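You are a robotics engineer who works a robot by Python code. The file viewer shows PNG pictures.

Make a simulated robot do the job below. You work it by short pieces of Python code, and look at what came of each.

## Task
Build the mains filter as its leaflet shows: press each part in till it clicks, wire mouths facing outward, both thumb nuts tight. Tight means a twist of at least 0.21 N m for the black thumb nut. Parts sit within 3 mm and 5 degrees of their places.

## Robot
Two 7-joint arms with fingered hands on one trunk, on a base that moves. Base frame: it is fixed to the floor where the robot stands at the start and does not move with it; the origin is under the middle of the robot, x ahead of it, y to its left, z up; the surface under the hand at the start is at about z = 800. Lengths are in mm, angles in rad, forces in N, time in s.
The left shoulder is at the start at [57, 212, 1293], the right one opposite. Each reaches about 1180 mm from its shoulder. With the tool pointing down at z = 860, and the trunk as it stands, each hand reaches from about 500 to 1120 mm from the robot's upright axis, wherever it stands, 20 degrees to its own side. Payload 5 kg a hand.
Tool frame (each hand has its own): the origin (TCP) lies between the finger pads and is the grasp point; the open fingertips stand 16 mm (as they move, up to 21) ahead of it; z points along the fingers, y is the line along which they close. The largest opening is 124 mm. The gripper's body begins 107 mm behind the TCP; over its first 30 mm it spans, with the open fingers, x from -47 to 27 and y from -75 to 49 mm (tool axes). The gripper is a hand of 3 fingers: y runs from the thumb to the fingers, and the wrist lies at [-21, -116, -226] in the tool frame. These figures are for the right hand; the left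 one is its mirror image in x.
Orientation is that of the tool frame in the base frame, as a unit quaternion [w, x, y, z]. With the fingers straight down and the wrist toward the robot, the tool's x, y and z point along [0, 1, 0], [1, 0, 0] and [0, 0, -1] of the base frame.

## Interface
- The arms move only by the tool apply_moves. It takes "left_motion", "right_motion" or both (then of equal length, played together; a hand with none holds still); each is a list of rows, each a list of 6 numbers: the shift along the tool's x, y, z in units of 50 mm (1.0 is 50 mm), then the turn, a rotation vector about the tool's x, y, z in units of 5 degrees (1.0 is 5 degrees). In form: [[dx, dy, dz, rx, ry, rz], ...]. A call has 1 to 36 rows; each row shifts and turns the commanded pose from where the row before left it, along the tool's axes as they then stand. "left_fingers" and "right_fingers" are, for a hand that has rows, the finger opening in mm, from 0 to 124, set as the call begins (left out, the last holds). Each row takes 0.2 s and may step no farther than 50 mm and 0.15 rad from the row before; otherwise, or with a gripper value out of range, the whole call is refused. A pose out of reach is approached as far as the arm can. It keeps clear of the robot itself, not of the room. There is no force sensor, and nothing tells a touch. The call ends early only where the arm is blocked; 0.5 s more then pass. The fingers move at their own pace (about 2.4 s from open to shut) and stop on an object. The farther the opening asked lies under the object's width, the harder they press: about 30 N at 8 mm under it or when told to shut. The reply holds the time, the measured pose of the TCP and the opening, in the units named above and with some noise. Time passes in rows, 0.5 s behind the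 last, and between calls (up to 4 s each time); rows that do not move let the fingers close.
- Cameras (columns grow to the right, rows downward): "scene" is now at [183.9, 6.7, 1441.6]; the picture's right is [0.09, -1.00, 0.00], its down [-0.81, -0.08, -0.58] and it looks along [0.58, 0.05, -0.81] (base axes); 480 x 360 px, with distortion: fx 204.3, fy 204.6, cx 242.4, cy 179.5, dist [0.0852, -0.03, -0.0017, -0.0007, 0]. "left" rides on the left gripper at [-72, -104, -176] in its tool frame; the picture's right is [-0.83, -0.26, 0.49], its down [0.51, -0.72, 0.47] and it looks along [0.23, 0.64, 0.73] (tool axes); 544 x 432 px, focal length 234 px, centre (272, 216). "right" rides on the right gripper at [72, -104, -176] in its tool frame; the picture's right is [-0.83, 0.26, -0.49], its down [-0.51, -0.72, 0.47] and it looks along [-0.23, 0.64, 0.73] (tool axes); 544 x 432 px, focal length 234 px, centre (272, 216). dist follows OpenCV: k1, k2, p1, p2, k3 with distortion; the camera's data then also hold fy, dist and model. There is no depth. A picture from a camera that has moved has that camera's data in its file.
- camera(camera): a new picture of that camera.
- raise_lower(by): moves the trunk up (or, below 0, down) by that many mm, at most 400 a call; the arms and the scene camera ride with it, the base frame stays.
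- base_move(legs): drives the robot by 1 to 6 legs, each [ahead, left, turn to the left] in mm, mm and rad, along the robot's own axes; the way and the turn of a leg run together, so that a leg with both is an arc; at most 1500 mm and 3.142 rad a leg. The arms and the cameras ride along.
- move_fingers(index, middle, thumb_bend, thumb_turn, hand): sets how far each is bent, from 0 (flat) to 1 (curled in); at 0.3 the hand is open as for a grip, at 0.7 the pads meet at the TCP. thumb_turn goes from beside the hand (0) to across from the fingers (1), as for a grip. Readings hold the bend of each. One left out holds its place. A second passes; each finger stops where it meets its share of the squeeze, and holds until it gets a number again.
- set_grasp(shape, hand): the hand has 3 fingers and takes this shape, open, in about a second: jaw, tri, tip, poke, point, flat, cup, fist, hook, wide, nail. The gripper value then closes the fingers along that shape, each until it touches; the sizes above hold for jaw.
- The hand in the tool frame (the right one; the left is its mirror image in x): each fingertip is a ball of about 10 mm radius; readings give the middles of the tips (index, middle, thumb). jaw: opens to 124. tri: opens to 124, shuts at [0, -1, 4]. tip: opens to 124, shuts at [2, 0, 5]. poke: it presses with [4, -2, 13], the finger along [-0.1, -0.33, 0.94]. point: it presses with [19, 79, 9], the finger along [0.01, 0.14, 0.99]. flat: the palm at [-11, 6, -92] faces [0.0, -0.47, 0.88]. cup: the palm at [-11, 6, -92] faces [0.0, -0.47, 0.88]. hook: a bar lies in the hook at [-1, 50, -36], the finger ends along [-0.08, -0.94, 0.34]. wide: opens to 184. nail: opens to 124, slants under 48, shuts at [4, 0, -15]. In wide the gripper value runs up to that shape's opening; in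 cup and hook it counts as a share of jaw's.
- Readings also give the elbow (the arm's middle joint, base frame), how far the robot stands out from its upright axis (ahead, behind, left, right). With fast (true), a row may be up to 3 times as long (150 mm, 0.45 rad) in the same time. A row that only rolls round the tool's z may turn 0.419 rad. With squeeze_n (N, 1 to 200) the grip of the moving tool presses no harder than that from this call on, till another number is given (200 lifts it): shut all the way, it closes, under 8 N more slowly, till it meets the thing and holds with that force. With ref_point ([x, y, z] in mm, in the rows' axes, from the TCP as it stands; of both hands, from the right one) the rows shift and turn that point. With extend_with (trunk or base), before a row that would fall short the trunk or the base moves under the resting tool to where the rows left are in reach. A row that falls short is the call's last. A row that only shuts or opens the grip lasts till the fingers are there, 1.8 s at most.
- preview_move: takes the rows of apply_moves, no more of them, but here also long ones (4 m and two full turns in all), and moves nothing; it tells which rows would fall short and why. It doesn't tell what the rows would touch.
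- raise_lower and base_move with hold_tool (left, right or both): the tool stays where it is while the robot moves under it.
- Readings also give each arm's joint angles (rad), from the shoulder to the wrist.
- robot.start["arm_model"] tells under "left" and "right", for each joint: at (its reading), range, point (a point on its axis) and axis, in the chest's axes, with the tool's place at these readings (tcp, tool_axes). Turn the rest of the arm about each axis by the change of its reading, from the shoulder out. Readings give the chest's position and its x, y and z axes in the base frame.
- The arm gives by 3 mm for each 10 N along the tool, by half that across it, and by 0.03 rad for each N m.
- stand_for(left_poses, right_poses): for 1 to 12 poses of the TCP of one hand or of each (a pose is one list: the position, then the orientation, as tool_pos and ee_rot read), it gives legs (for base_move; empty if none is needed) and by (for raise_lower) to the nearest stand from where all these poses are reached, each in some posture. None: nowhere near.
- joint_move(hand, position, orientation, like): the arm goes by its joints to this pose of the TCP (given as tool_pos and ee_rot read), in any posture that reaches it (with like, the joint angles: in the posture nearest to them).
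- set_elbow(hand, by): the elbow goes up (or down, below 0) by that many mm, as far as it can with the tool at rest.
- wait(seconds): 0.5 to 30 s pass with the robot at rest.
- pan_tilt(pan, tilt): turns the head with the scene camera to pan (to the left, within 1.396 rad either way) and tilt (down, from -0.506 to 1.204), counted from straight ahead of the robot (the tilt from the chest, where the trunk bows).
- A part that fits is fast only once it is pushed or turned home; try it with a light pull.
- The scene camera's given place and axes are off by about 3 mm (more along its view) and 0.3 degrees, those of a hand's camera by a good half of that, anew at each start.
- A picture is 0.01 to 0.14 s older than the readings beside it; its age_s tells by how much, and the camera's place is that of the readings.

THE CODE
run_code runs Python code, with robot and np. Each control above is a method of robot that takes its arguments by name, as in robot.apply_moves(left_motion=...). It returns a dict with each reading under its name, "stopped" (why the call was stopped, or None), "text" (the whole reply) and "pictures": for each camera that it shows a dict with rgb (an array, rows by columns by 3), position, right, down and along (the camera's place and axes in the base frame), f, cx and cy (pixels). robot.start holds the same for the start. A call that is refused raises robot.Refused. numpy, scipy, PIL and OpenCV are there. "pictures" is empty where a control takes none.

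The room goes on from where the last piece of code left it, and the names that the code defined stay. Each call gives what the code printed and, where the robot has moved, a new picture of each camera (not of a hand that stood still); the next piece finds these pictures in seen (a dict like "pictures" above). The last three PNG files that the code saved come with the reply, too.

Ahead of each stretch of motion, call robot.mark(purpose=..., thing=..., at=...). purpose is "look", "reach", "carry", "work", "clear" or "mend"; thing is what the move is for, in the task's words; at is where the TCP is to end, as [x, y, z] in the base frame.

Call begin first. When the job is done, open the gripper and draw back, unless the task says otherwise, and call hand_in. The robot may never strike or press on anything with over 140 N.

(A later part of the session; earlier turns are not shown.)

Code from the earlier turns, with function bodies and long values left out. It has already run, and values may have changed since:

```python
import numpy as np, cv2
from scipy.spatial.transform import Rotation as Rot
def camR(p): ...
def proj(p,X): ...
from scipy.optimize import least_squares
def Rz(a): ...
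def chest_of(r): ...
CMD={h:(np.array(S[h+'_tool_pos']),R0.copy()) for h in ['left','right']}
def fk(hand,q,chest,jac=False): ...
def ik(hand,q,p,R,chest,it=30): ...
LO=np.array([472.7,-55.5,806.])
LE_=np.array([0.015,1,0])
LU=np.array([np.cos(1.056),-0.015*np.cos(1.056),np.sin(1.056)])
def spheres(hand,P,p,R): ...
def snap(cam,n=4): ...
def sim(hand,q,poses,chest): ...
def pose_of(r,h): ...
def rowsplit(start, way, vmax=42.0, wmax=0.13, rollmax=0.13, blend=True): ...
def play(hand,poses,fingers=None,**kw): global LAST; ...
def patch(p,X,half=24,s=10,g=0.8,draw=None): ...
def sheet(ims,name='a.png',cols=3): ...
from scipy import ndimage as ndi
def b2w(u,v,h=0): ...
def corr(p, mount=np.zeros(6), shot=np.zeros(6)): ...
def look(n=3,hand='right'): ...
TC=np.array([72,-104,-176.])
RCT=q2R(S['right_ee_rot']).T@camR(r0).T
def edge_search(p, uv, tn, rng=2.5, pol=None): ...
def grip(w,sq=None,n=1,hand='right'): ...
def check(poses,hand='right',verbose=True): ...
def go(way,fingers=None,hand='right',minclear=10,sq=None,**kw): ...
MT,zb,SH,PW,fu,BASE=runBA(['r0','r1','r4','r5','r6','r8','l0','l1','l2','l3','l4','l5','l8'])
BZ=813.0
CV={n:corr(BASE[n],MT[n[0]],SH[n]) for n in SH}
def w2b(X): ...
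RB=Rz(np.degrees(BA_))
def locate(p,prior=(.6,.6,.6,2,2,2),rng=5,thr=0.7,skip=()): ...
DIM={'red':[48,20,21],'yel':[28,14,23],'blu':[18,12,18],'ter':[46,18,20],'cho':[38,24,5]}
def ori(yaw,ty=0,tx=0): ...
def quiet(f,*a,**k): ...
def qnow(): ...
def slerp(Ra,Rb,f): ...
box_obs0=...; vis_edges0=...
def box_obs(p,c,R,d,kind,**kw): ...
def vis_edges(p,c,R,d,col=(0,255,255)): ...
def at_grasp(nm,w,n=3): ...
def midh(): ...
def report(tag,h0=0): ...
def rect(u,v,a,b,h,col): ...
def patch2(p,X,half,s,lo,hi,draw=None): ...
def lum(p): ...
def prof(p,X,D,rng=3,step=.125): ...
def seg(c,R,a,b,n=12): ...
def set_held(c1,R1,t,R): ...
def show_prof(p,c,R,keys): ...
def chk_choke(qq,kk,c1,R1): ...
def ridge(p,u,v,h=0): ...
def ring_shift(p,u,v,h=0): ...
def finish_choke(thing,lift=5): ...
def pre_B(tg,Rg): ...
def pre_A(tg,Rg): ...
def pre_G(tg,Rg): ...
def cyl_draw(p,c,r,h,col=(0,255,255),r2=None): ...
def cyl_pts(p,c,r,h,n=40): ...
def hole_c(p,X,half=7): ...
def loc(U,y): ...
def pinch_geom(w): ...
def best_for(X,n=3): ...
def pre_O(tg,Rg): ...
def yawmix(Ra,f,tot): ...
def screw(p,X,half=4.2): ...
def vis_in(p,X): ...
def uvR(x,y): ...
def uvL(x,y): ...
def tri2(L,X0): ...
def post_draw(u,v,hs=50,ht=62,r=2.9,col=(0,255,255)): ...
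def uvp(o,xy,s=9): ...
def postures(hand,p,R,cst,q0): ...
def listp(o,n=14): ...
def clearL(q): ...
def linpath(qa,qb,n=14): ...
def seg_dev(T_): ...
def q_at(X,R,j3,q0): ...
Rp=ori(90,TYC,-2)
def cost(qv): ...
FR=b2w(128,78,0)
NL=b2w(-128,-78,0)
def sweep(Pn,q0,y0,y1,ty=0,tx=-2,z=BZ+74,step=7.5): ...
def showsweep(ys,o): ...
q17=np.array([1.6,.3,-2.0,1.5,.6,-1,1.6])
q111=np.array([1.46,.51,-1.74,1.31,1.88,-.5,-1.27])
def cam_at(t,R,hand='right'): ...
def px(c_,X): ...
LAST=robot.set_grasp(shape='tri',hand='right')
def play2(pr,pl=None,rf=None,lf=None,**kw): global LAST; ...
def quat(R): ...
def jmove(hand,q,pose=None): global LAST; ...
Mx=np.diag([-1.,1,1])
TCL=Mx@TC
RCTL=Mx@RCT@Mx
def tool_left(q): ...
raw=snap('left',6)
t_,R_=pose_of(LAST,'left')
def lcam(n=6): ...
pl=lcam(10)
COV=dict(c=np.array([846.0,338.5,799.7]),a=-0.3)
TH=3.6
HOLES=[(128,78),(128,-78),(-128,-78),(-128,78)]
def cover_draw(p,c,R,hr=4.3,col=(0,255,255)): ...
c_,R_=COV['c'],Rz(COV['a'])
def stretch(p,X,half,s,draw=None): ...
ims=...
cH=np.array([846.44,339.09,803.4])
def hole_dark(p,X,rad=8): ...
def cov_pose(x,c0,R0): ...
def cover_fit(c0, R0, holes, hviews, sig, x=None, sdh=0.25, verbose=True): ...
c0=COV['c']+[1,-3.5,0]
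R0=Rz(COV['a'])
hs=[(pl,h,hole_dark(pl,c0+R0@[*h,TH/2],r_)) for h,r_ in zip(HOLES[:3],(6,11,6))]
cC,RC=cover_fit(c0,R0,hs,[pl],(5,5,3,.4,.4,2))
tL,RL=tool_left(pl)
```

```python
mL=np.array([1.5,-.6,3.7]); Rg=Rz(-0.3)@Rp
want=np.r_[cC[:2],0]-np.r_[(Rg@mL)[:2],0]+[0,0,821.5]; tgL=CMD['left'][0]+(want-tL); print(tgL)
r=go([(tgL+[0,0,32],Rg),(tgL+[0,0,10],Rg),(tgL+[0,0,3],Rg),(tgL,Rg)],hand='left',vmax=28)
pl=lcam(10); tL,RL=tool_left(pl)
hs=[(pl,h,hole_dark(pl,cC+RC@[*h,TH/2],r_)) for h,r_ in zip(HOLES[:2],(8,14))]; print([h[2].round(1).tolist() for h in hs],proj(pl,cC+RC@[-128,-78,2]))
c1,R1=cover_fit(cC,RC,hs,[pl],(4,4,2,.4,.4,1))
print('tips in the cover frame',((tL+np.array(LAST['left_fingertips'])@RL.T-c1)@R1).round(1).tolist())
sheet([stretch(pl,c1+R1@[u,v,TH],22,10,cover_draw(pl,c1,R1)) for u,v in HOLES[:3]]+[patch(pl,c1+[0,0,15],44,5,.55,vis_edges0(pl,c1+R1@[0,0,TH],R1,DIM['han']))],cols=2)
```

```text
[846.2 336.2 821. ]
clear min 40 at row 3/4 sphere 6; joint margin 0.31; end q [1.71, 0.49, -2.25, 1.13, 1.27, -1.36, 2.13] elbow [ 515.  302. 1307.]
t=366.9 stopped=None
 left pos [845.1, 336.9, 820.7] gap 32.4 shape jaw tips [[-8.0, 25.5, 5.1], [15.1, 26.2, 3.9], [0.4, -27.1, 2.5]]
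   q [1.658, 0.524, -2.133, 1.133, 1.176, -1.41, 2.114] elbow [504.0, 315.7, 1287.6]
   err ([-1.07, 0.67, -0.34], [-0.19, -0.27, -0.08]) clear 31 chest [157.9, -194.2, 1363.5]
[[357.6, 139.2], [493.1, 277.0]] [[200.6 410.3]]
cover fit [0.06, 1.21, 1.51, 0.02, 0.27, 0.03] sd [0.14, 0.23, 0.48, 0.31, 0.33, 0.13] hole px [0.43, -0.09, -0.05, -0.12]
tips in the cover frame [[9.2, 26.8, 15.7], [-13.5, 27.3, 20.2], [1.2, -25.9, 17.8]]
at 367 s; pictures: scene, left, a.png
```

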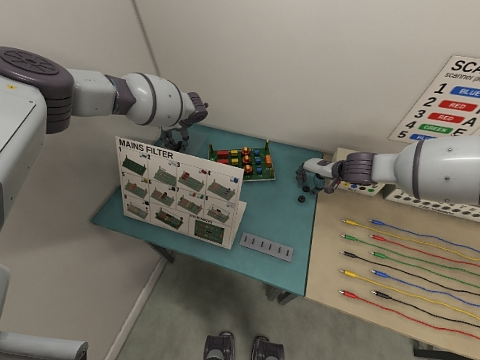

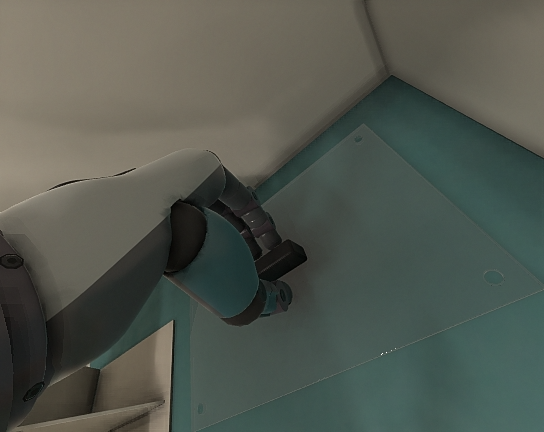

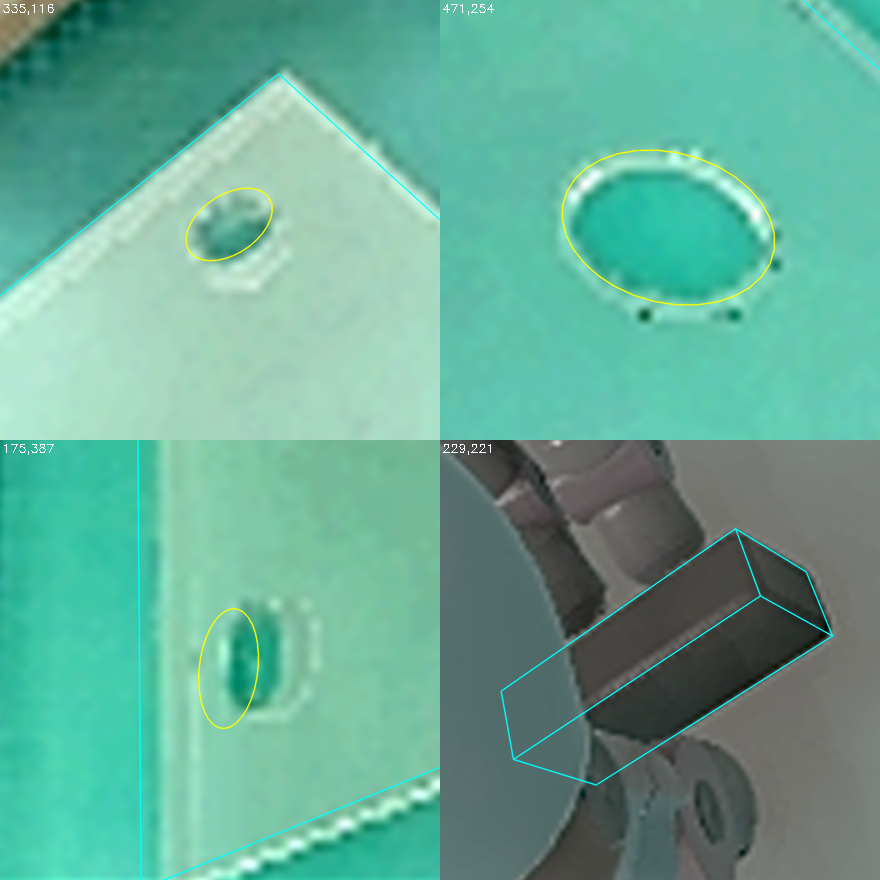

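```python
def tipsL(): return np.array(LAST['left_fingertips'])
grip(0,18,hand='left'); prev=tipsL()
for i in range(3):
    grip(None,hand='left')
    if np.abs(tipsL()-prev).max()<.6: break
    prev=tipsL()
print(tipsL().tolist(),LAST['left_finger_gap'],LAST['clock'])
pl=lcam(10); tL,RL=tool_left(pl); CV['cov_grip']=pl
hs=[(pl,h,hole_dark(pl,c1+R1@[*h,TH/2],r_)) for h,r_ in zip(HOLES[:3],(8,14,9))]; print([h[2].round(1).tolist() for h in hs])
c1,R1=cover_fit(cC,RC,hs,[pl],(4,4,2,2,1,2))
print('tips in the cover frame',((tL+tipsL()@RL.T-c1)@R1).round(1).tolist())
sheet([stretch(pl,c1+R1@[u,v,TH],22,10,cover_draw(pl,c1,R1)) for u,v in HOLES[:3]]+[patch(pl,c1+[0,0,15],44,5,.55,vis_edges0(pl,c1+R1@[0,0,TH],R1,DIM['han']))],cols=2)
```

```text
[[-8.9, 14.1, 5.3], [16.3, 14.5, 3.9], [-0.1, -16.9, 3.2]] 10.4 369.0
[[358.9, 139.8], [495.4, 278.4], [199.0, 409.9]]
cover fit [-0.05, 0.32, 1.97, 0.89, 1.02, 0.12] sd [0.14, 0.13, 0.24, 0.46, 0.32, 0.07] hole px [0.43, -0.11, -0.09, -0.1, -0.02, 0.02]
tips in the cover frame [[9.0, 16.2, 15.2], [-15.8, 16.5, 19.9], [0.5, -14.9, 17.9]]
at 369 s; pictures: scene, left, a.png
```

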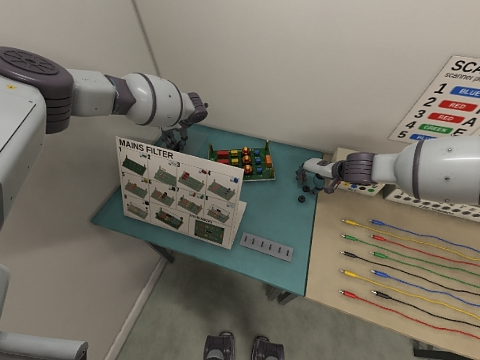

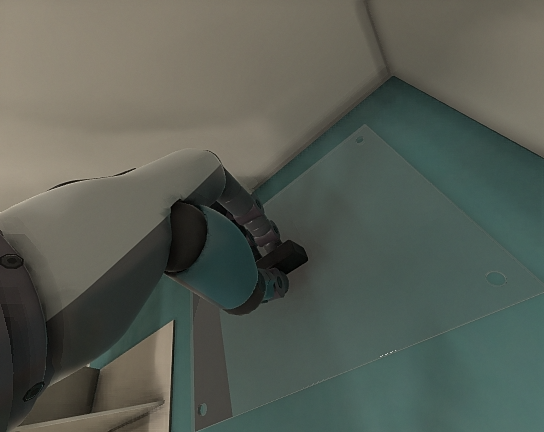

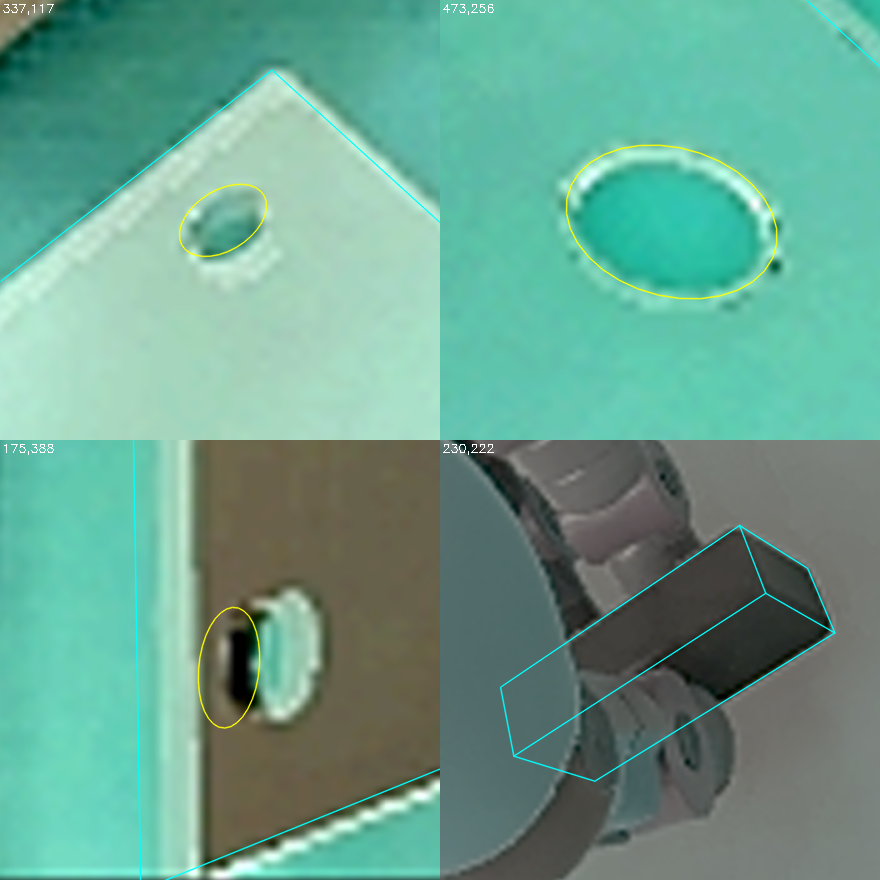

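```python
hs[2]=(pl,HOLES[2],np.array([200.6,409.0]))
c1,R1=cover_fit(cC,RC,hs,[pl],(4,4,2,2,1,2))
HC=dict(c=RL.T@(c1-tL),R=RL.T@R1); print(HC['c'],np.degrees(Rot.from_matrix(CMD['left'][1]@HC['R']).as_rotvec()))
def cover_place(h):
    Rt=RB@HC['R'].T; return b2w(0,0,h)-Rt@HC['c']-np.array([0,2,0]),Rt
c,Rg=CMD['left']; T=cover_place(78)
way=[(c+[0,0,12],Rg),(c+[0,-3,45],Rg),(c+[0,-25,100],Rz(-3)@Rg),(np.array([848,170,935.]),slerp(Rg,T[1],.55)),(T[0]+[0,6,18],T[1]),(T[0]+[0,0,5],T[1]),T]
ps=rowsplit(CMD['left'],way,vmax=30,wmax=.095)
ext=np.array([p+(np.array([[s*141,t*91,0] for s in(-1,1) for t in (-1,1)])@HC['R'].T+HC['c'])@R.T for p,R in ps])
print(len(ps),'x range',ext[...,0].min().round(),ext[...,0].max().round(),'y max',ext[...,1].max().round()); print([(round(e[:,1].min()),round(e[:,2].min())) for e in ext])
robot.mark(purpose='carry',thing='clear cover',at=(T[0]-[0,0,26]).tolist())
r=go(way,hand='left',vmax=30,wmax=.095); LAST=robot.wait(seconds=.5)
pl=lcam(10); tL,RL=tool_left(pl); pr=locate(look(8))
c1,R1=tL+RL@HC['c'],RL@HC['R']; print('by hand',w2b(c1).round(2),np.degrees(Rot.from_matrix(RB.T@R1).as_rotvec()).round(2))
def cov_sheet(pl,pr,c1,R1,draw=True):
    def D(p,u,v): return cover_draw(p,c1,R1) if draw else None
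    ims=[stretch(pl,c1+R1@[u,v,0],28,8,D(pl,u,v)) for u,v in HOLES[:3]]+[stretch(pr,c1+R1@[u,v,0],16,14,D(pr,u,v)) for u,v in HOLES[:2]]+[patch(pl,c1+[0,0,15],32,7,.55,vis_edges0(pl,c1+R1@[0,0,TH],R1,DIM['han']))]
    return ims
sheet(cov_sheet(pl,pr,c1,R1),cols=3); sheet(cov_sheet(pl,pr,c1,R1,False),cols=3,name='b.png')
```

```text
cover fit [-0.08, 0.45, 1.11, 0.52, 0.3, -0.02] sd [0.14, 0.14, 0.32, 0.55, 0.34, 0.08] hole px [0.56, -0.28, -0.15, -0.12, -0.09, 0.04]
[-2.  -2.3 22.1] [ 0.6  0.8 -0.3]
18 x range 678.0 1014.0 y max 426.0
[(243, 811), (240, 840), (226, 866), (212, 893), (182, 898), (150, 900), (119, 903), (89, 905), (60, 907), (33, 910), (6, 911), (-21, 911), (-46, 911), (-70, 910), (-93, 910), (-114, 909), (-133, 903), (-136, 891)]
clear min 41 at row 0/18 sphere 6; joint margin 0.38; end q [1.87, 0.45, -2.18, 1.77, 0.79, -1.18, 1.79] elbow [ 530.  286. 1378.]
t=373.1 stopped=None
 left pos [841.2, 28.3, 913.3] gap 10.4 shape jaw tips [[-6.4, 13.9, 5.1], [16.3, 14.5, 3.9], [1.2, -16.9, 2.9]]
   q [1.859, 0.449, -2.175, 1.765, 0.787, -1.18, 1.778] elbow [530.6, 283.8, 1376.8]
   err ([0.68, 0.27, 0.06], [-0.18, 0.04, -0.09]) clear 71 chest [158.0, -194.0, 1363.8]
locate right 4 labels, shot [ 0.7  0.5  0.4  1.2  0.1 -2.1] rms px 0.08
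by hand [ 3.7  1.  77.3] [-0.  -0.2 -0.2]
at 374 s; pictures: scene, left, a.png, b.png
```

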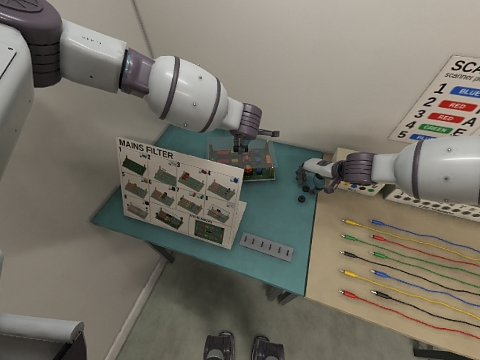

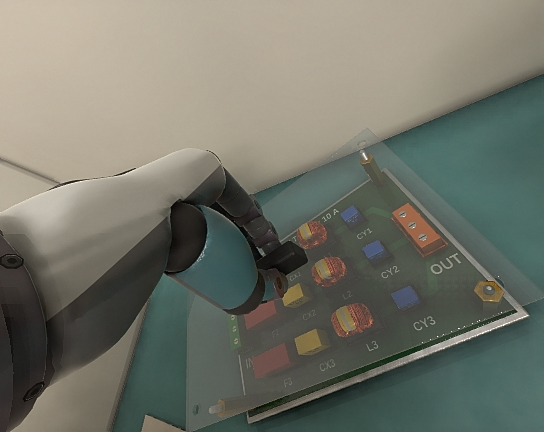

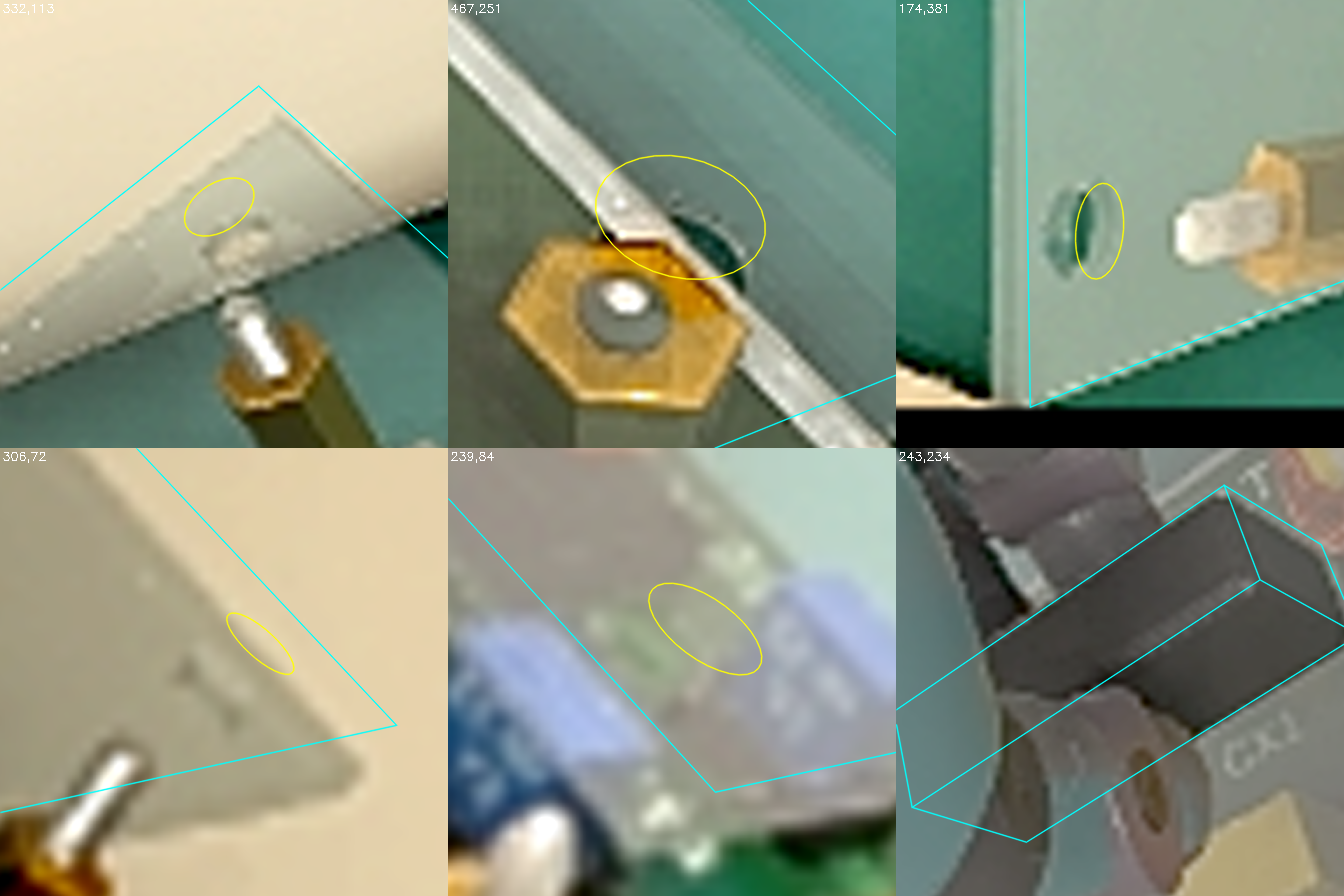

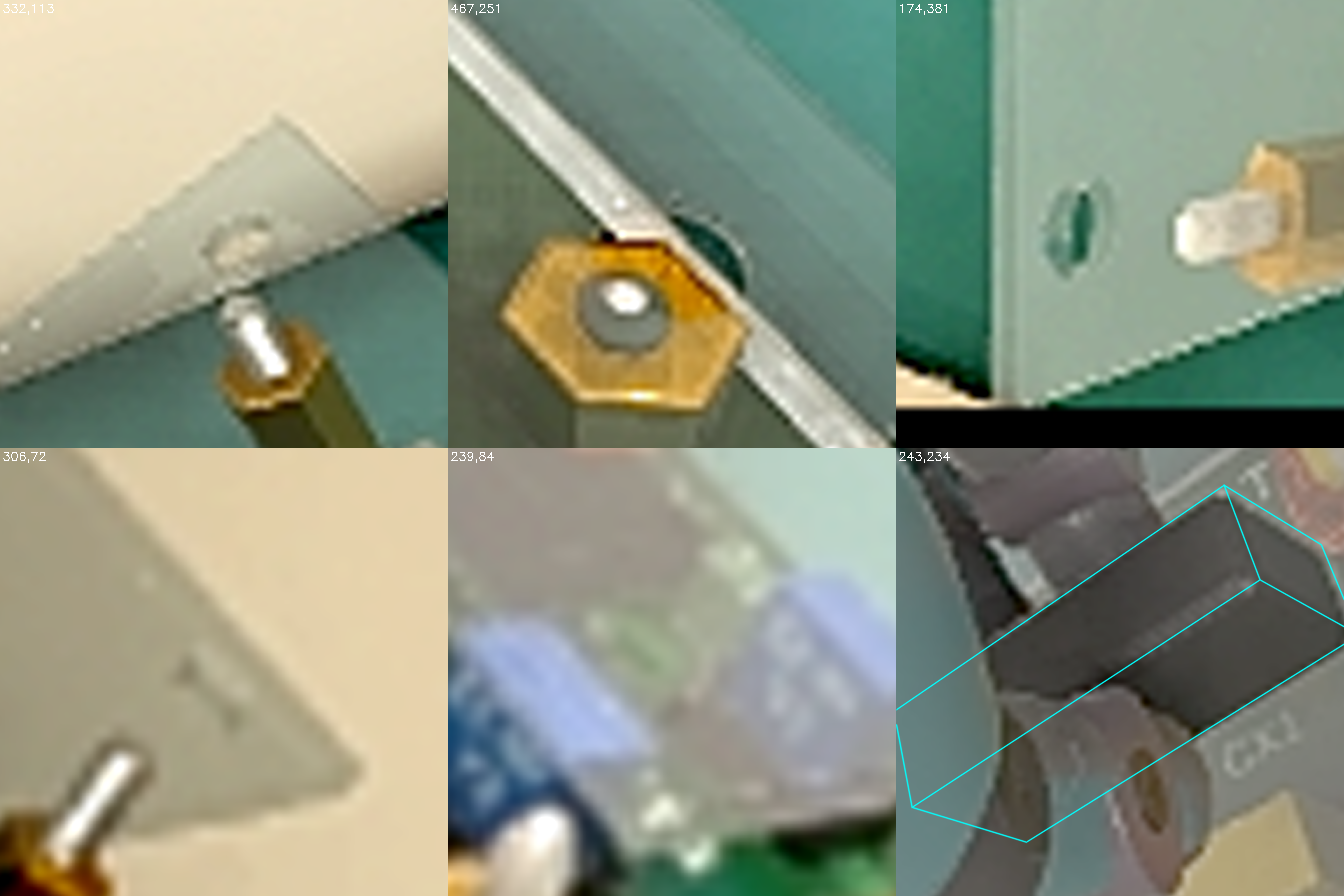

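```python
POST={(128,78):(127.8,78.3,64.8),(128,-78):(128.2,-77.9,62.4),(-128,-78):(-127.8,-78,64.8),(-128,78):(-127.9,77.6,62.2)}
def posts_draw():
    o=[]
    for (u,v),(a,b,h) in POST.items(): o+=cyl_draw(None,b2w(a,b,51.8),2.7,h-51.8-(0.8 if h>64 else 3),(255,0,255))+[(b2w(a,b,h)[None],(255,0,255))]
    return o
pl=locate(snap('left',10)); tL,RL=tool_left(pl)
hs=[(pl,HOLES[0],np.array([361.3,142.9])),(pl,HOLES[1],np.array([494.5,283.8])),(pl,HOLES[2],np.array([196.5,409.2])),(pr,HOLES[0],np.array([320.4,89.0]))]
c1,R1=cover_fit(tL+RL@HC['c'],RL@HC['R'],hs,[pl],(3,3,3,4,4,2))
def cov_report(c1,R1):
    print('centre',w2b(c1).round(2),'tilt',np.degrees(Rot.from_matrix(RB.T@R1).as_rotvec()).round(2))
    for h in HOLES: print('  hole',h,(w2b(c1+R1@[*h,0])-[*POST[h][:2],0]).round(1))
cov_report(c1,R1)
def cov_sheet(pl,pr,c1,R1,draw=True):
    def D(p): return cover_draw(p,c1,R1)+posts_draw() if draw else None
    return [stretch(pl,c1+R1@[u,v,-6],28,8,D(pl)) for u,v in HOLES[:3]]+[stretch(pr,c1+R1@[u,v,-6],16,14,D(pr)) for u,v in HOLES[:2]]+[patch(pl,c1+[0,0,15],32,7,.55,vis_edges0(pl,c1+R1@[0,0,TH],R1,DIM['han']))]
sheet(cov_sheet(pl,pr,c1,R1),cols=3)
```

```text
locate left 13 labels, shot [-0.   0.5 -0.   0.2 -0.1 -0.1] rms px 0.1
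cover fit [-0.91, 0.79, -0.19, 0.93, 0.99, -0.58] sd [0.16, 0.11, 0.24, 0.5, 0.33, 0.08] hole px [0.19, 0.06, -0.07, -0.22, -0.22, -0.1, 0.5, -0.14]
centre [ 2.7  0.4 77.1] tilt [-0.6  1.  -0.7]
  hole (128, 78) [ 3.8 -1.6 74. ]
  hole (128, -78) [ 1.4 -1.4 75.8]
  hole (-128, -78) [ 1.5  2.1 80.2]
  hole (-128, 78) [ 3.6  2.5 78.5]
at 374 s; pictures: a.png
```

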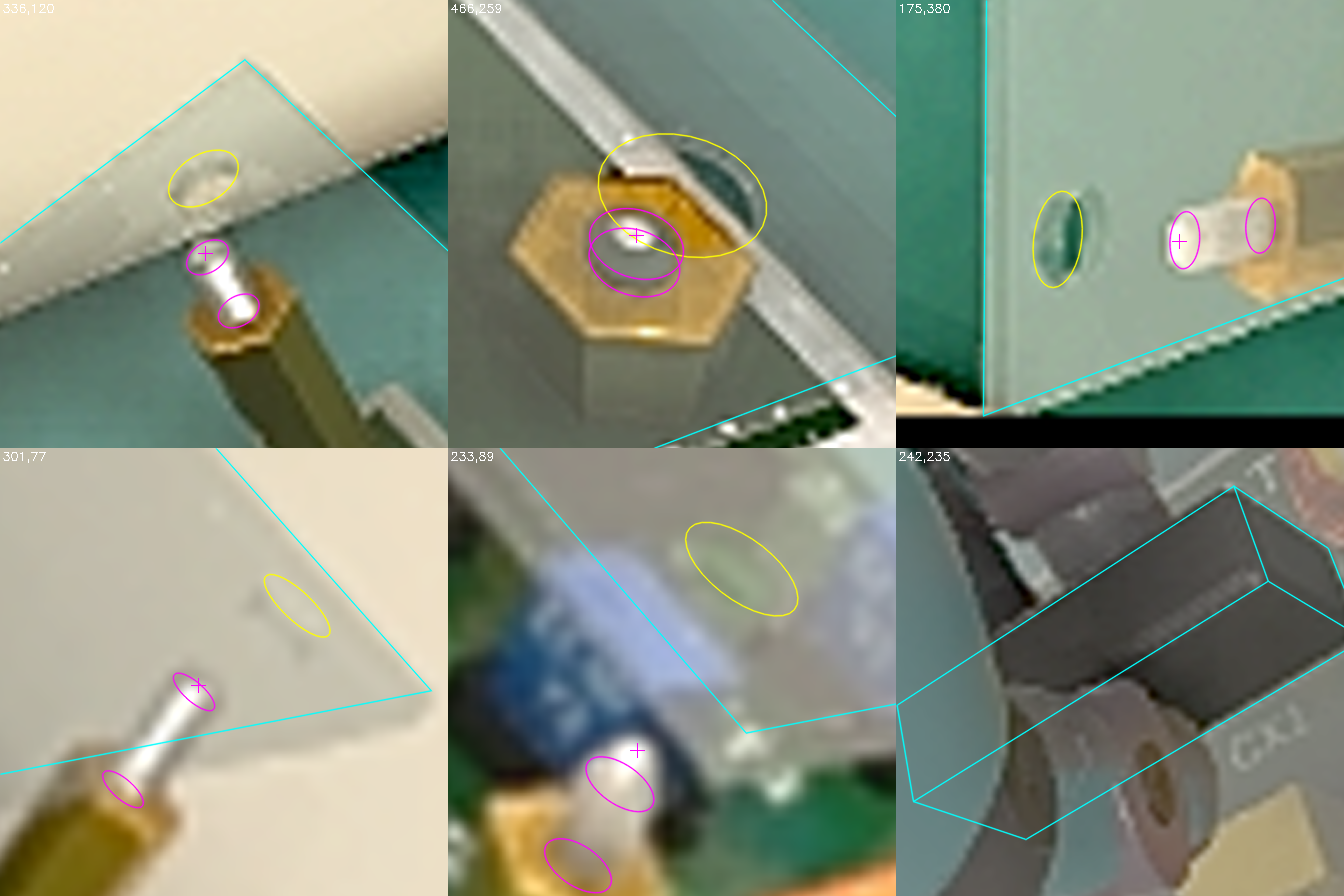

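```python
def cov_aligned(h,g=1.0,du=0,dv=0):
    Q=Rot.from_rotvec(Rot.from_matrix(RB@HC['Rw'].T).as_rotvec()*g).as_matrix(); tn=b2w(du,dv,h)+Q@(HC['t']-HC['cw']); c0,R0_=HC['cmd']; return (c0+tn-HC['t'],Q@R0_)
def cov_set(c1,R1,tL,RL): HC.update(c=RL.T@(c1-tL),R=RL.T@R1,cw=c1,Rw=R1,t=tL,cmd=CMD['left'])
cov_set(c1,R1,tL,RL)
ps=[cov_aligned(73.5,.6,1.1,.2),cov_aligned(70),cov_aligned(68)]; check(ps,'left'); play('left',ps); LAST=robot.wait(seconds=.5)
pl=locate(snap('left',10)); tL,RL=tool_left(pl); pr=locate(look(8))
c1,R1=tL+RL@HC['c'],RL@HC['R']; cov_report(c1,R1)
sheet(cov_sheet(pl,pr,c1,R1),cols=3); sheet(cov_sheet(pl,pr,c1,R1,False),cols=3,name='b.png')
```

```text
clear min 61 at row 2/3 sphere 8; joint margin 0.39; end q [1.84, 0.46, -2.18, 1.77, 0.75, -1.18, 1.82] elbow [ 527.  290. 1369.]
locate left 13 labels, shot [ 0.2  0.1 -0.5 -0.8 -0.7  0.4] rms px 0.09
locate right 5 labels, shot [ 0.5  0.4  0.5  1.7 -0.  -2.4] rms px 0.09
centre [-0.2  0.4 68.3] tilt [0.3 0.2 0.3]
  hole (128, 78) [-0.4  0.8 68.3]
  hole (128, -78) [ 0.   1.  67.4]
  hole (-128, -78) [ 0.1 -0.3 68.3]
  hole (-128, 78) [-0.7  0.1 69.1]
at 375 s; pictures: scene, left, a.png, b.png
```

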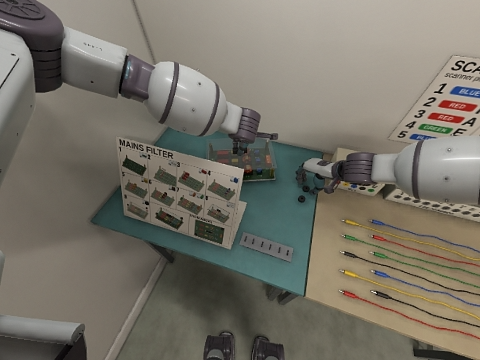

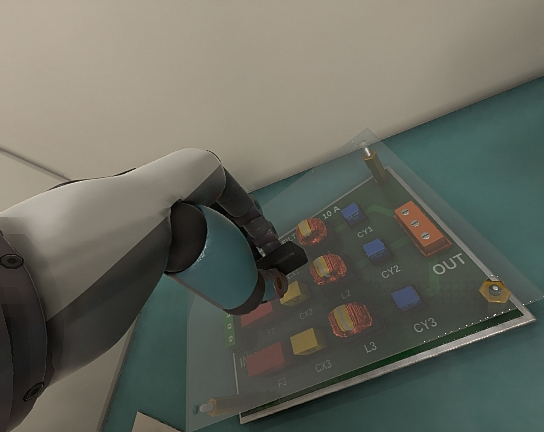

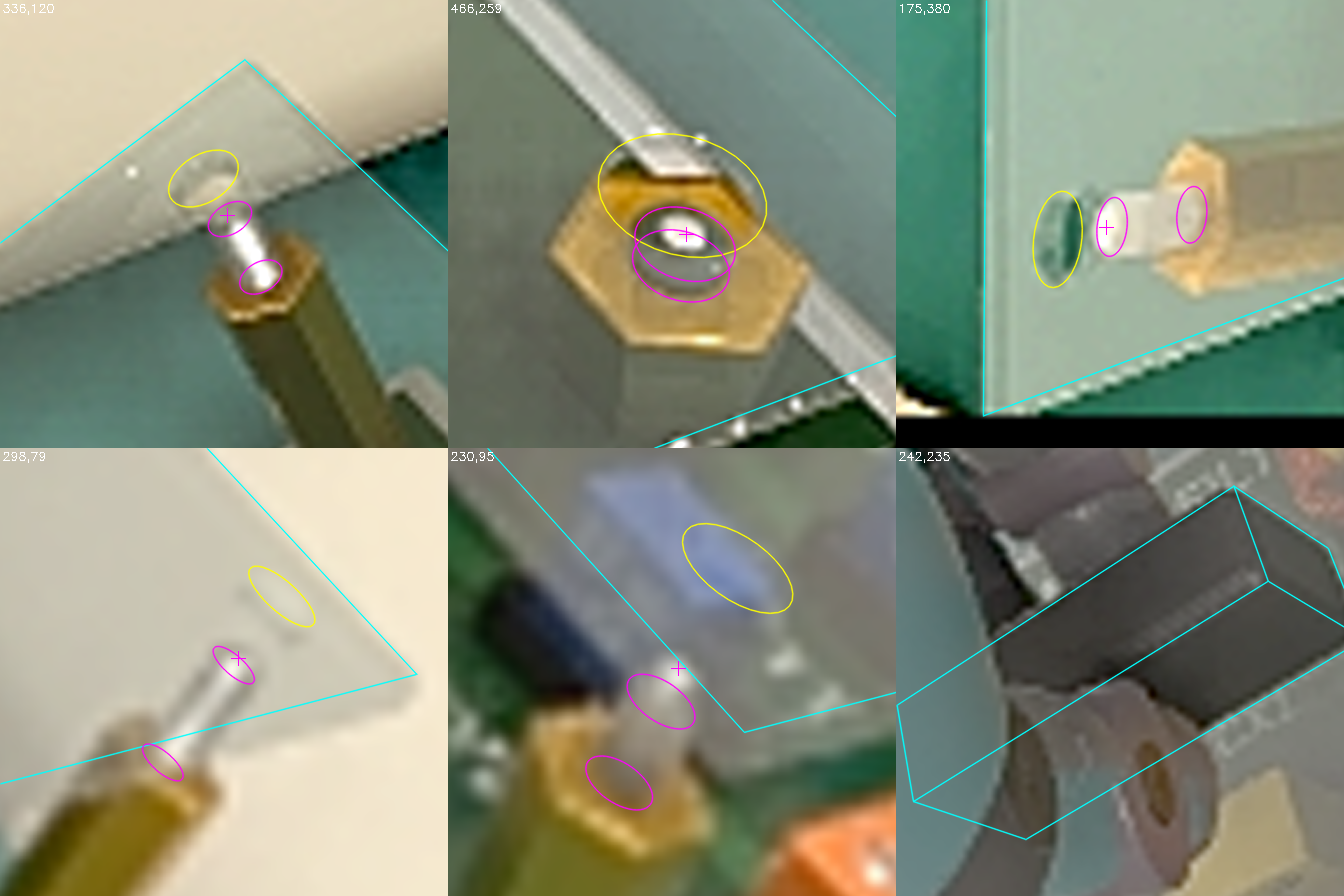

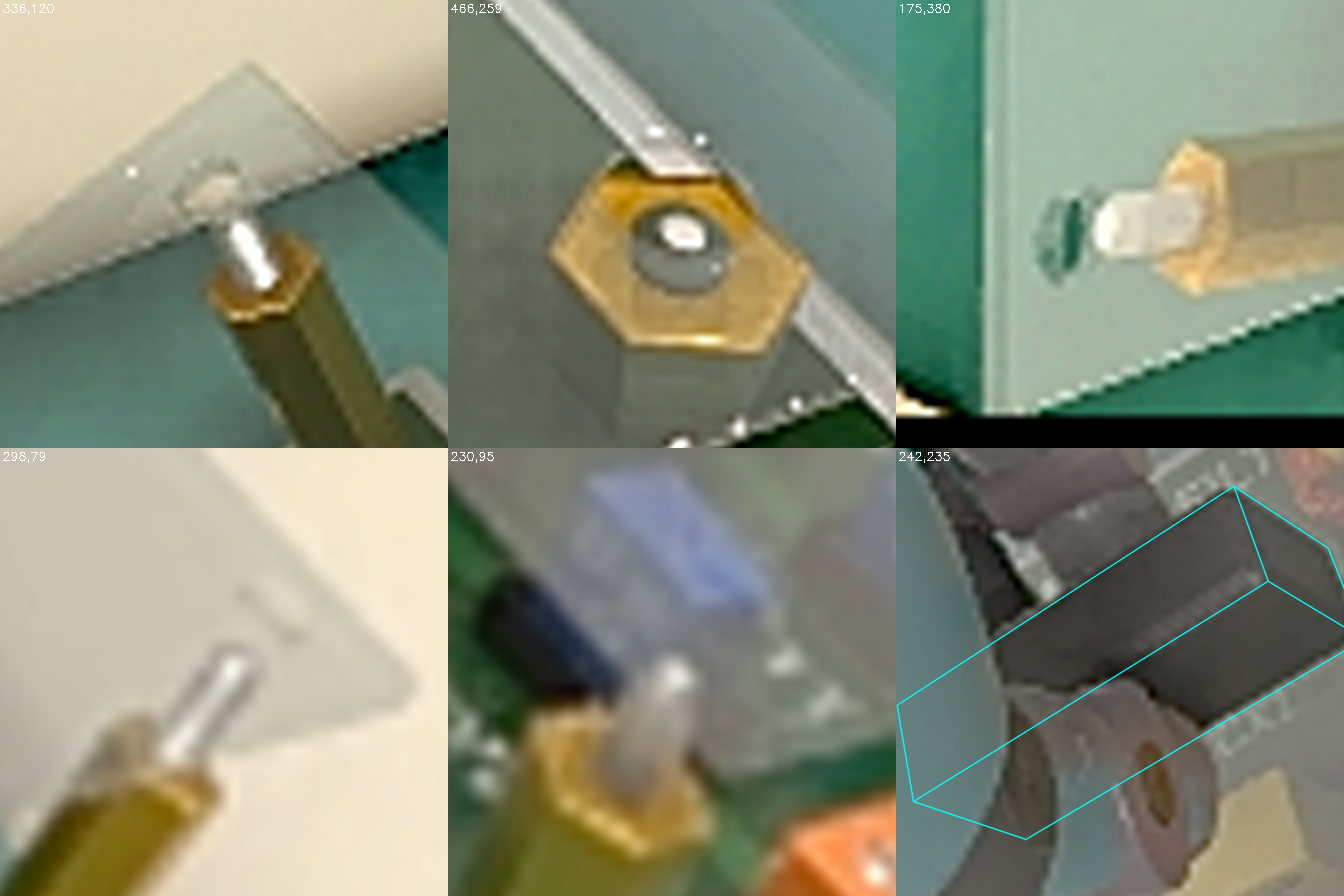

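```python
cov_set(c1,R1,tL,RL); b0=tL[2]-CMD['left'][0][2]
robot.mark(purpose='carry',thing='clear cover',at=cov_aligned(52)[0].tolist())
play('left',[cov_aligned(66,.8),cov_aligned(63,.8),cov_aligned(60,.8)])
pl=locate(snap('left',6)); tL,RL=tool_left(pl); c1,R1=tL+RL@HC['c'],RL@HC['R']; cov_report(c1,R1); lag=tL[2]-CMD['left'][0][2]-b0; print('lag',lag,tipsL().tolist())
pr=locate(look(4)); sheet(cov_sheet(pl,pr,c1,R1),cols=3)
```

```text
locate left 12 labels, shot [ 1.5 -1.4  0.7 -0.4 -0.1  0.3] rms px 0.09
centre [-0.7 -0.2 60.9] tilt [-0.3  0.2 -0.2]
  hole (128, 78) [-0.3 -1.  60.1]
  hole (128, -78) [-1.2 -0.8 60.9]
  hole (-128, -78) [-1.2  0.2 61.7]
  hole (-128, 78) [-0.6  0.6 60.9]
lag 0.882044003568808 [[-6.4, 13.9, 5.1], [16.3, 14.5, 3.9], [1.2, -16.9, 2.9]]
locate right 4 labels, shot [ 0.6  0.5  0.3  1.2  0.1 -2. ] rms px 0.08
at 376 s; pictures: scene, left, a.png
```

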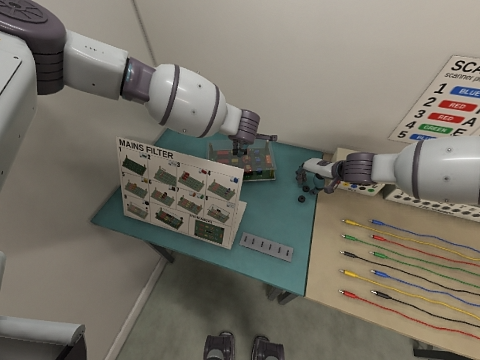

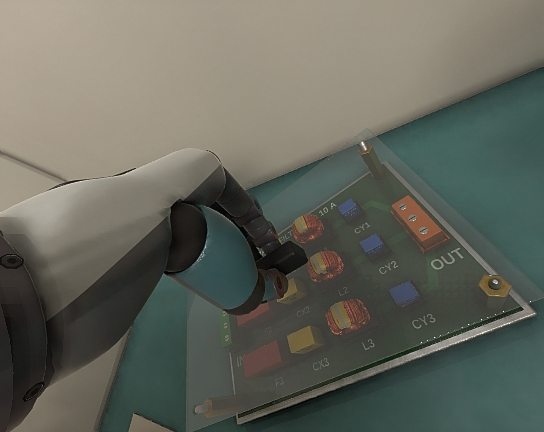

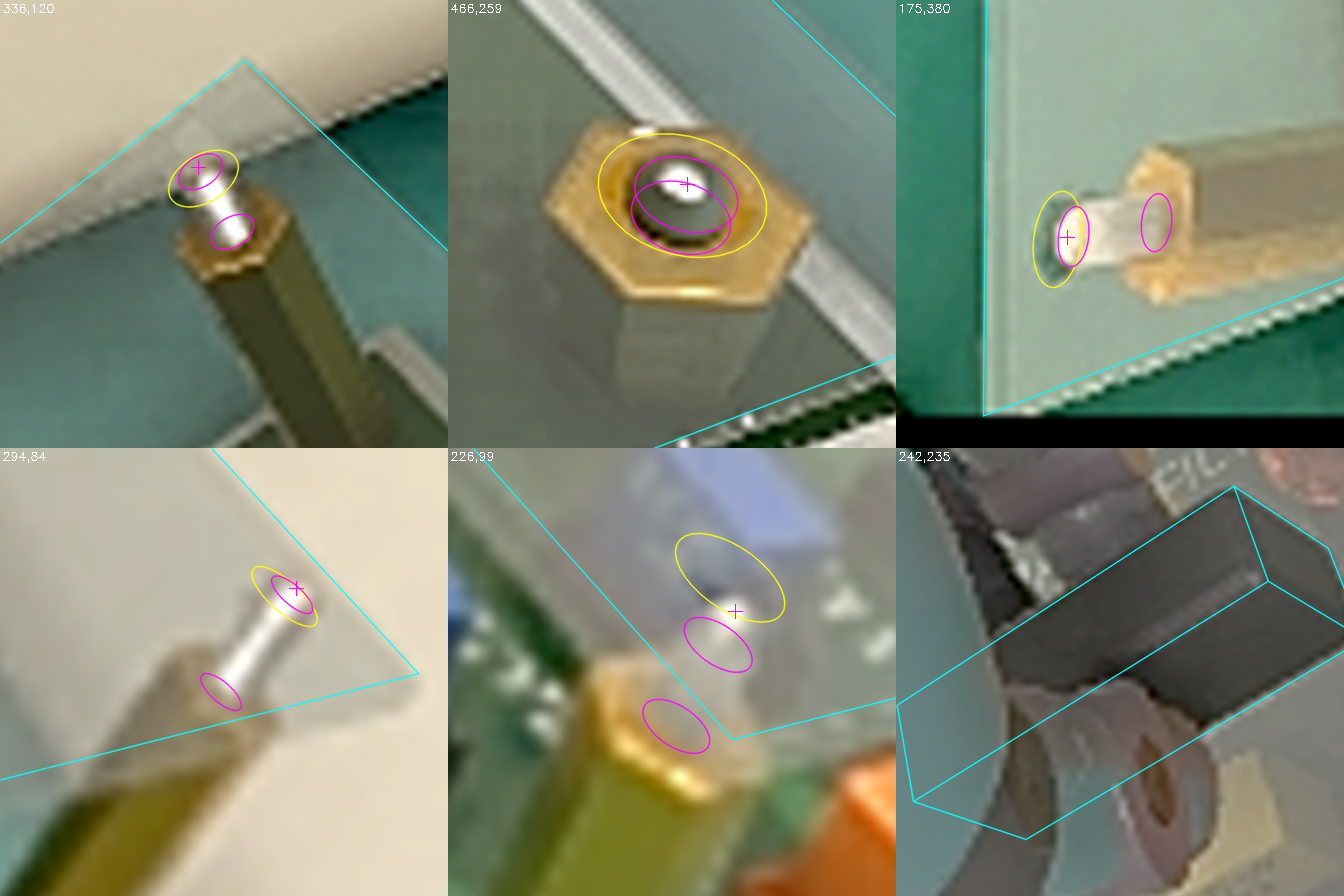

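```python
play('left',[cov_aligned(56.5,.7,.4),cov_aligned(53,.7,.4),cov_aligned(50,.7,.4)])
pl=locate(snap('left',8)); tL,RL=tool_left(pl); c1,R1=tL+RL@HC['c'],RL@HC['R']; cov_report(c1,R1); print('lag',tL[2]-CMD['left'][0][2]-b0,tipsL().tolist())
pr=locate(look(6)); sheet(cov_sheet(pl,pr,b2w(0,0,51.8),RB),cols=3)
# park search
cst=chest_of(LAST); qL=np.array(LAST['left_joint angles'])
RS=[]
for Pn,q0,ys in ((FR,q17,(45,15,-20,-60)),(NL,q111,(100,135,170,210))):
    q=q0
    for y in ys:
        q,ok=ik('right',q,np.r_[Pn[:2],BZ+80],ori(y,0,-1),cst,60); t,R,P=fk('right',q,cst); RS.append(spheres('right',P,t,R))
CR=np.vstack([a[0] for a in RS]); rR=np.concatenate([a[1] for a in RS])
def gapLR(P,t,R):
    C,r=spheres('left',P,t,R); C=np.vstack([C,t+R@[0,0,0]]); r=np.r_[r,45]; return (np.linalg.norm(C[:,None]-CR[None],axis=2)-r[:,None]-rR[None]).min()
c,Rg=CMD['left']; out=[]
for X in [(x,y,z) for x in (820,870,920) for y in (290,330,370) for z in (960,1020,1080)]:
    for yaw in (-30,-10,15):
        for ty in (0,15,-15):
            R=ori(yaw,ty,0); cm=cam_at(np.array(X,float),R,'left'); a,b=px(cm,NL+[0,0,65]),px(cm,FR+[0,0,65])
            if not all(325<v[0]<525 and 20<v[1]<415 for v in (a,b)): continue
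            o=sim('left',qL,rowsplit((c,Rg),[(c+[0,0,50],Rg),(np.array(X,float),R)]),cst); t,Rt,P=fk('left',o[-1][2],cst)
            cl=min(x_[0][0] for x_ in o); g=gapLR(P,t,Rt)
            if cl>25 and g>40 and min(x_[1] for x_ in o)>.12: out.append((a[2]+b[2]+8*len(o),X,yaw,ty,round(cl),round(g),len(o),a,b))
out.sort(key=lambda a:a[0]); [print(*a) for a in out[:10]]
```

```text
locate left 11 labels, shot [ 1.4 -0.2  0.7  0.1 -0.5 -1.1] rms px 0.1
centre [-0.9 -0.7 52.5] tilt [-0.2  0.2 -0.2]
  hole (128, 78) [-0.5 -1.3 51.8]
  hole (128, -78) [-1.3 -1.1 52.4]
  hole (-128, -78) [-1.3 -0.3 53.3]
  hole (-128, 78) [-0.8  0.1 52.6]
lag 2.532470018678964 [[-6.9, 12.8, 4.8], [16.3, 14.5, 3.9], [1.2, -16.9, 2.9]]
locate right 4 labels, shot [ 0.5  0.5  0.4  1.9  0.2 -1.6] rms px 0.08
at 377 s; pictures: scene, left, a.png
```

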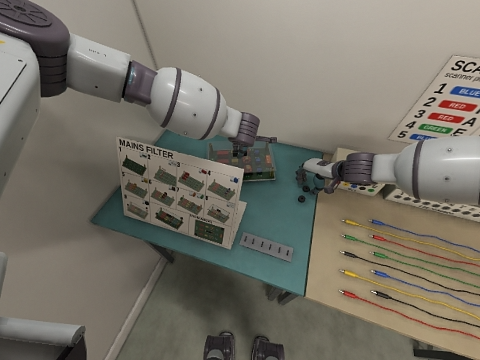

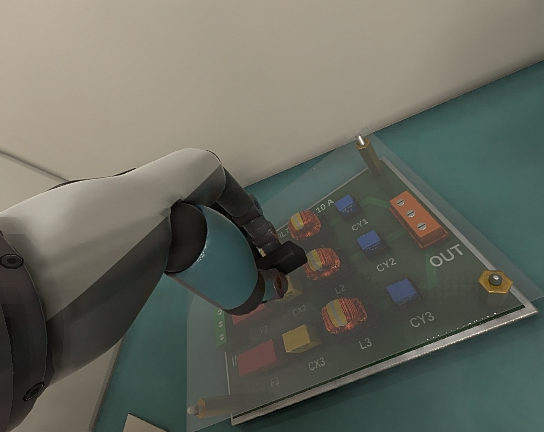

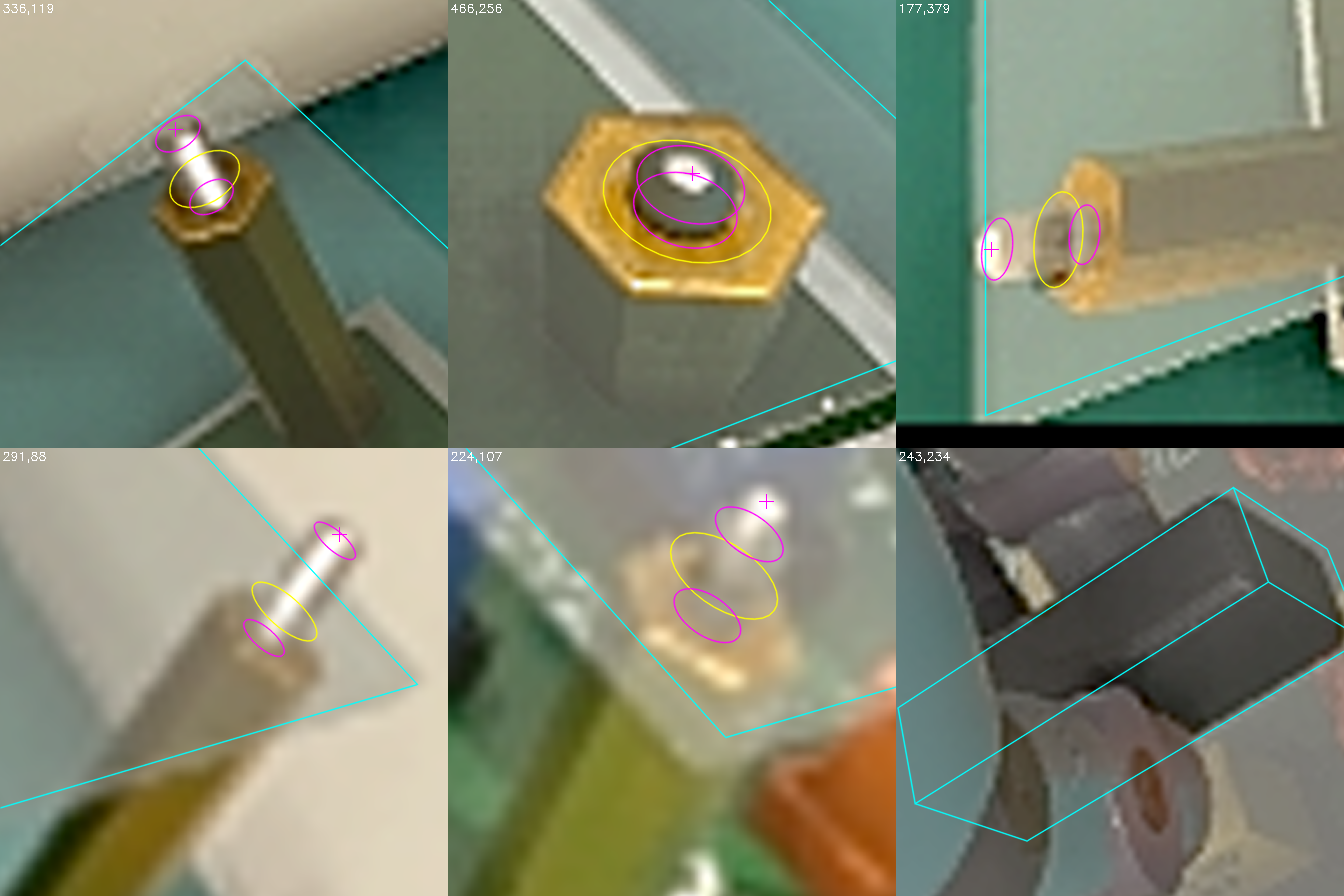

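```python
out=[]
for X in [(x,y,z) for x in (800,860,920) for y in (250,300,350) for z in (960,1030,1100)]:
    for yaw in (-40,-20,0,20):
        for ty in (0,20,-20):
            R=ori(yaw,ty,0); cm=cam_at(np.array(X,float),R,'left'); a,b=px(cm,NL+[0,0,65]),px(cm,FR+[0,0,65])
            vis=[300<v[0]<530 and 15<v[1]<420 for v in (a,b)]
            if not all(vis): continue
            o=sim('left',qL,rowsplit((c,Rg),[(c+[0,0,50],Rg),(np.array(X,float),R)]),cst); t,Rt,P=fk('left',o[-1][2],cst)
            cl=min(o,key=lambda x_:x_[0][0])[0]; g=gapLR(P,t,Rt); mg=min(x_[1] for x_ in o)
            out.append((round(min(cl[0],g,mg*200)),X,yaw,ty,'clear',round(cl[0]),cl[1],'gap',round(g),'margin',round(mg,2),len(o),a,b))
out.sort(key=lambda a:-a[0]); print(len(out)); [print(*a) for a in out[:14]]
```

```text
0
at 377 s; pictures: none, as the robot has not moved
```

```python
def cam_at(t,R,hand='right'):
    M=R@(RCT if hand=='right' else RCTL); return dict(position=t+R@(TC if hand=='right' else TCL),right=M[:,0],down=M[:,1],along=M[:,2])
print(px(cam_at(np.array([815,300,1120.]),ori(-15),'left'),NL+[0,0,65]))
out=[]
for X in [(x,y,z) for x in (800,860,920) for y in (250,300,350) for z in (960,1030,1100)]:
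    for yaw in (-40,-20,0,20):
        for ty in (0,20,-20):
            R=ori(yaw,ty,0); cm=cam_at(np.array(X,float),R,'left'); a,b=px(cm,NL+[0,0,65]),px(cm,FR+[0,0,65])
            vis=[300<v[0]<530 and 15<v[1]<420 for v in (a,b)]
            if not all(vis): continue
            o=sim('left',qL,rowsplit((c,Rg),[(c+[0,0,50],Rg),(np.array(X,float),R)]),cst); t,Rt,P=fk('left',o[-1][2],cst)
            cl=min(o,key=lambda x_:x_[0][0])[0]; g=gapLR(P,t,Rt); mg=min(x_[1] for x_ in o)
            out.append((round(min(cl[0],g,mg*200)),X,yaw,ty,'clear',round(cl[0]),cl[1],'gap',round(g),'margin',round(mg,2),len(o),a,b))
out.sort(key=lambda a:-a[0]); print(len(out)); [print(*a) for a in out[:14]]
```

```text
[341, 101, 118]
0
at 377 s; pictures: none, as the robot has not moved
```

```python
print(NL,FR,TC,TCL,RCTL.round(2)); print(cam_at(np.array([815,300,1120.]),ori(-15),'left')); print(R0.round(2))
```

```text
[719.2 121.3 813. ] [957.7 -60.4 813. ] [  72. -104. -176.] [ -72. -104. -176.] [[-0.8  0.5  0.2]
 [-0.3 -0.7  0.6]
 [ 0.5  0.5  0.7]]
{'position': array([718.1, 218.7, 944. ]), 'right': array([-0.9, -0. ,  0.5]), 'down': array([ 0.3, -0.8,  0.5]), 'along': array([0.4, 0.6, 0.7])}
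[[ 1.  0.  0.]
 [-0.  1. -0.]
 [-0.  0.  1.]]
at 377 s; pictures: none, as the robot has not moved
```

```python
R_DOWN=np.array([[0,1,0],[1,0,0],[0,0,-1.]]); R0=R_DOWN
def ori(yaw,ty=0,tx=0): return Rz(yaw)@R_DOWN@Rot.from_euler('x',tx,degrees=True).as_matrix()@Rot.from_euler('y',ty,degrees=True).as_matrix()
print(np.abs(ori(45,0,-1)-CMD['right'][1]).max())
import types
def deps(fn,seen_=None):
    seen_=set() if seen_ is None else seen_
    def names(co):
        s=set(co.co_names)
        for k_ in co.co_consts:
            if isinstance(k_,types.CodeType): s|=names(k_)
        return s
    for n in names(globals()[fn].__code__):
        if n in globals() and n not in seen_:
            seen_.add(n)
            if isinstance(globals()[n],types.FunctionType) and globals()[n].__globals__ is globals(): deps(n,seen_)
    return seen_
D=set()
for f in ('go','plan','play','locate','look','true_tool','check','fk','clear','w2b','b2w','patch','fit_edges2','onz','shut','state'): D|=deps(f)
print(sorted(n for n in D if not callable(globals()[n]) and not isinstance(globals()[n],types.ModuleType)))
t,R,P=fk('right',qnow(),chest_of(LAST)); print(t,LAST['right_tool_pos'],LO,LE_,LU)
```

```text
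0.0
['AM', 'BA_', 'BO', 'BZ', 'CMD', 'LAB', 'LAST', 'LE_', 'LO', 'LOG', 'LU', 'MP', 'MT', 'RB', 'RCT', 'T', 'TC', 'TPL', 'r_', 'robot', 'x']
[ 794.  -267.5  834.3] [792.8, -266.1, 834.0] [472.7 -55.5 806. ] [0. 1. 0.] [ 0.5 -0.   0.9]
at 377 s; pictures: none, as the robot has not moved
```

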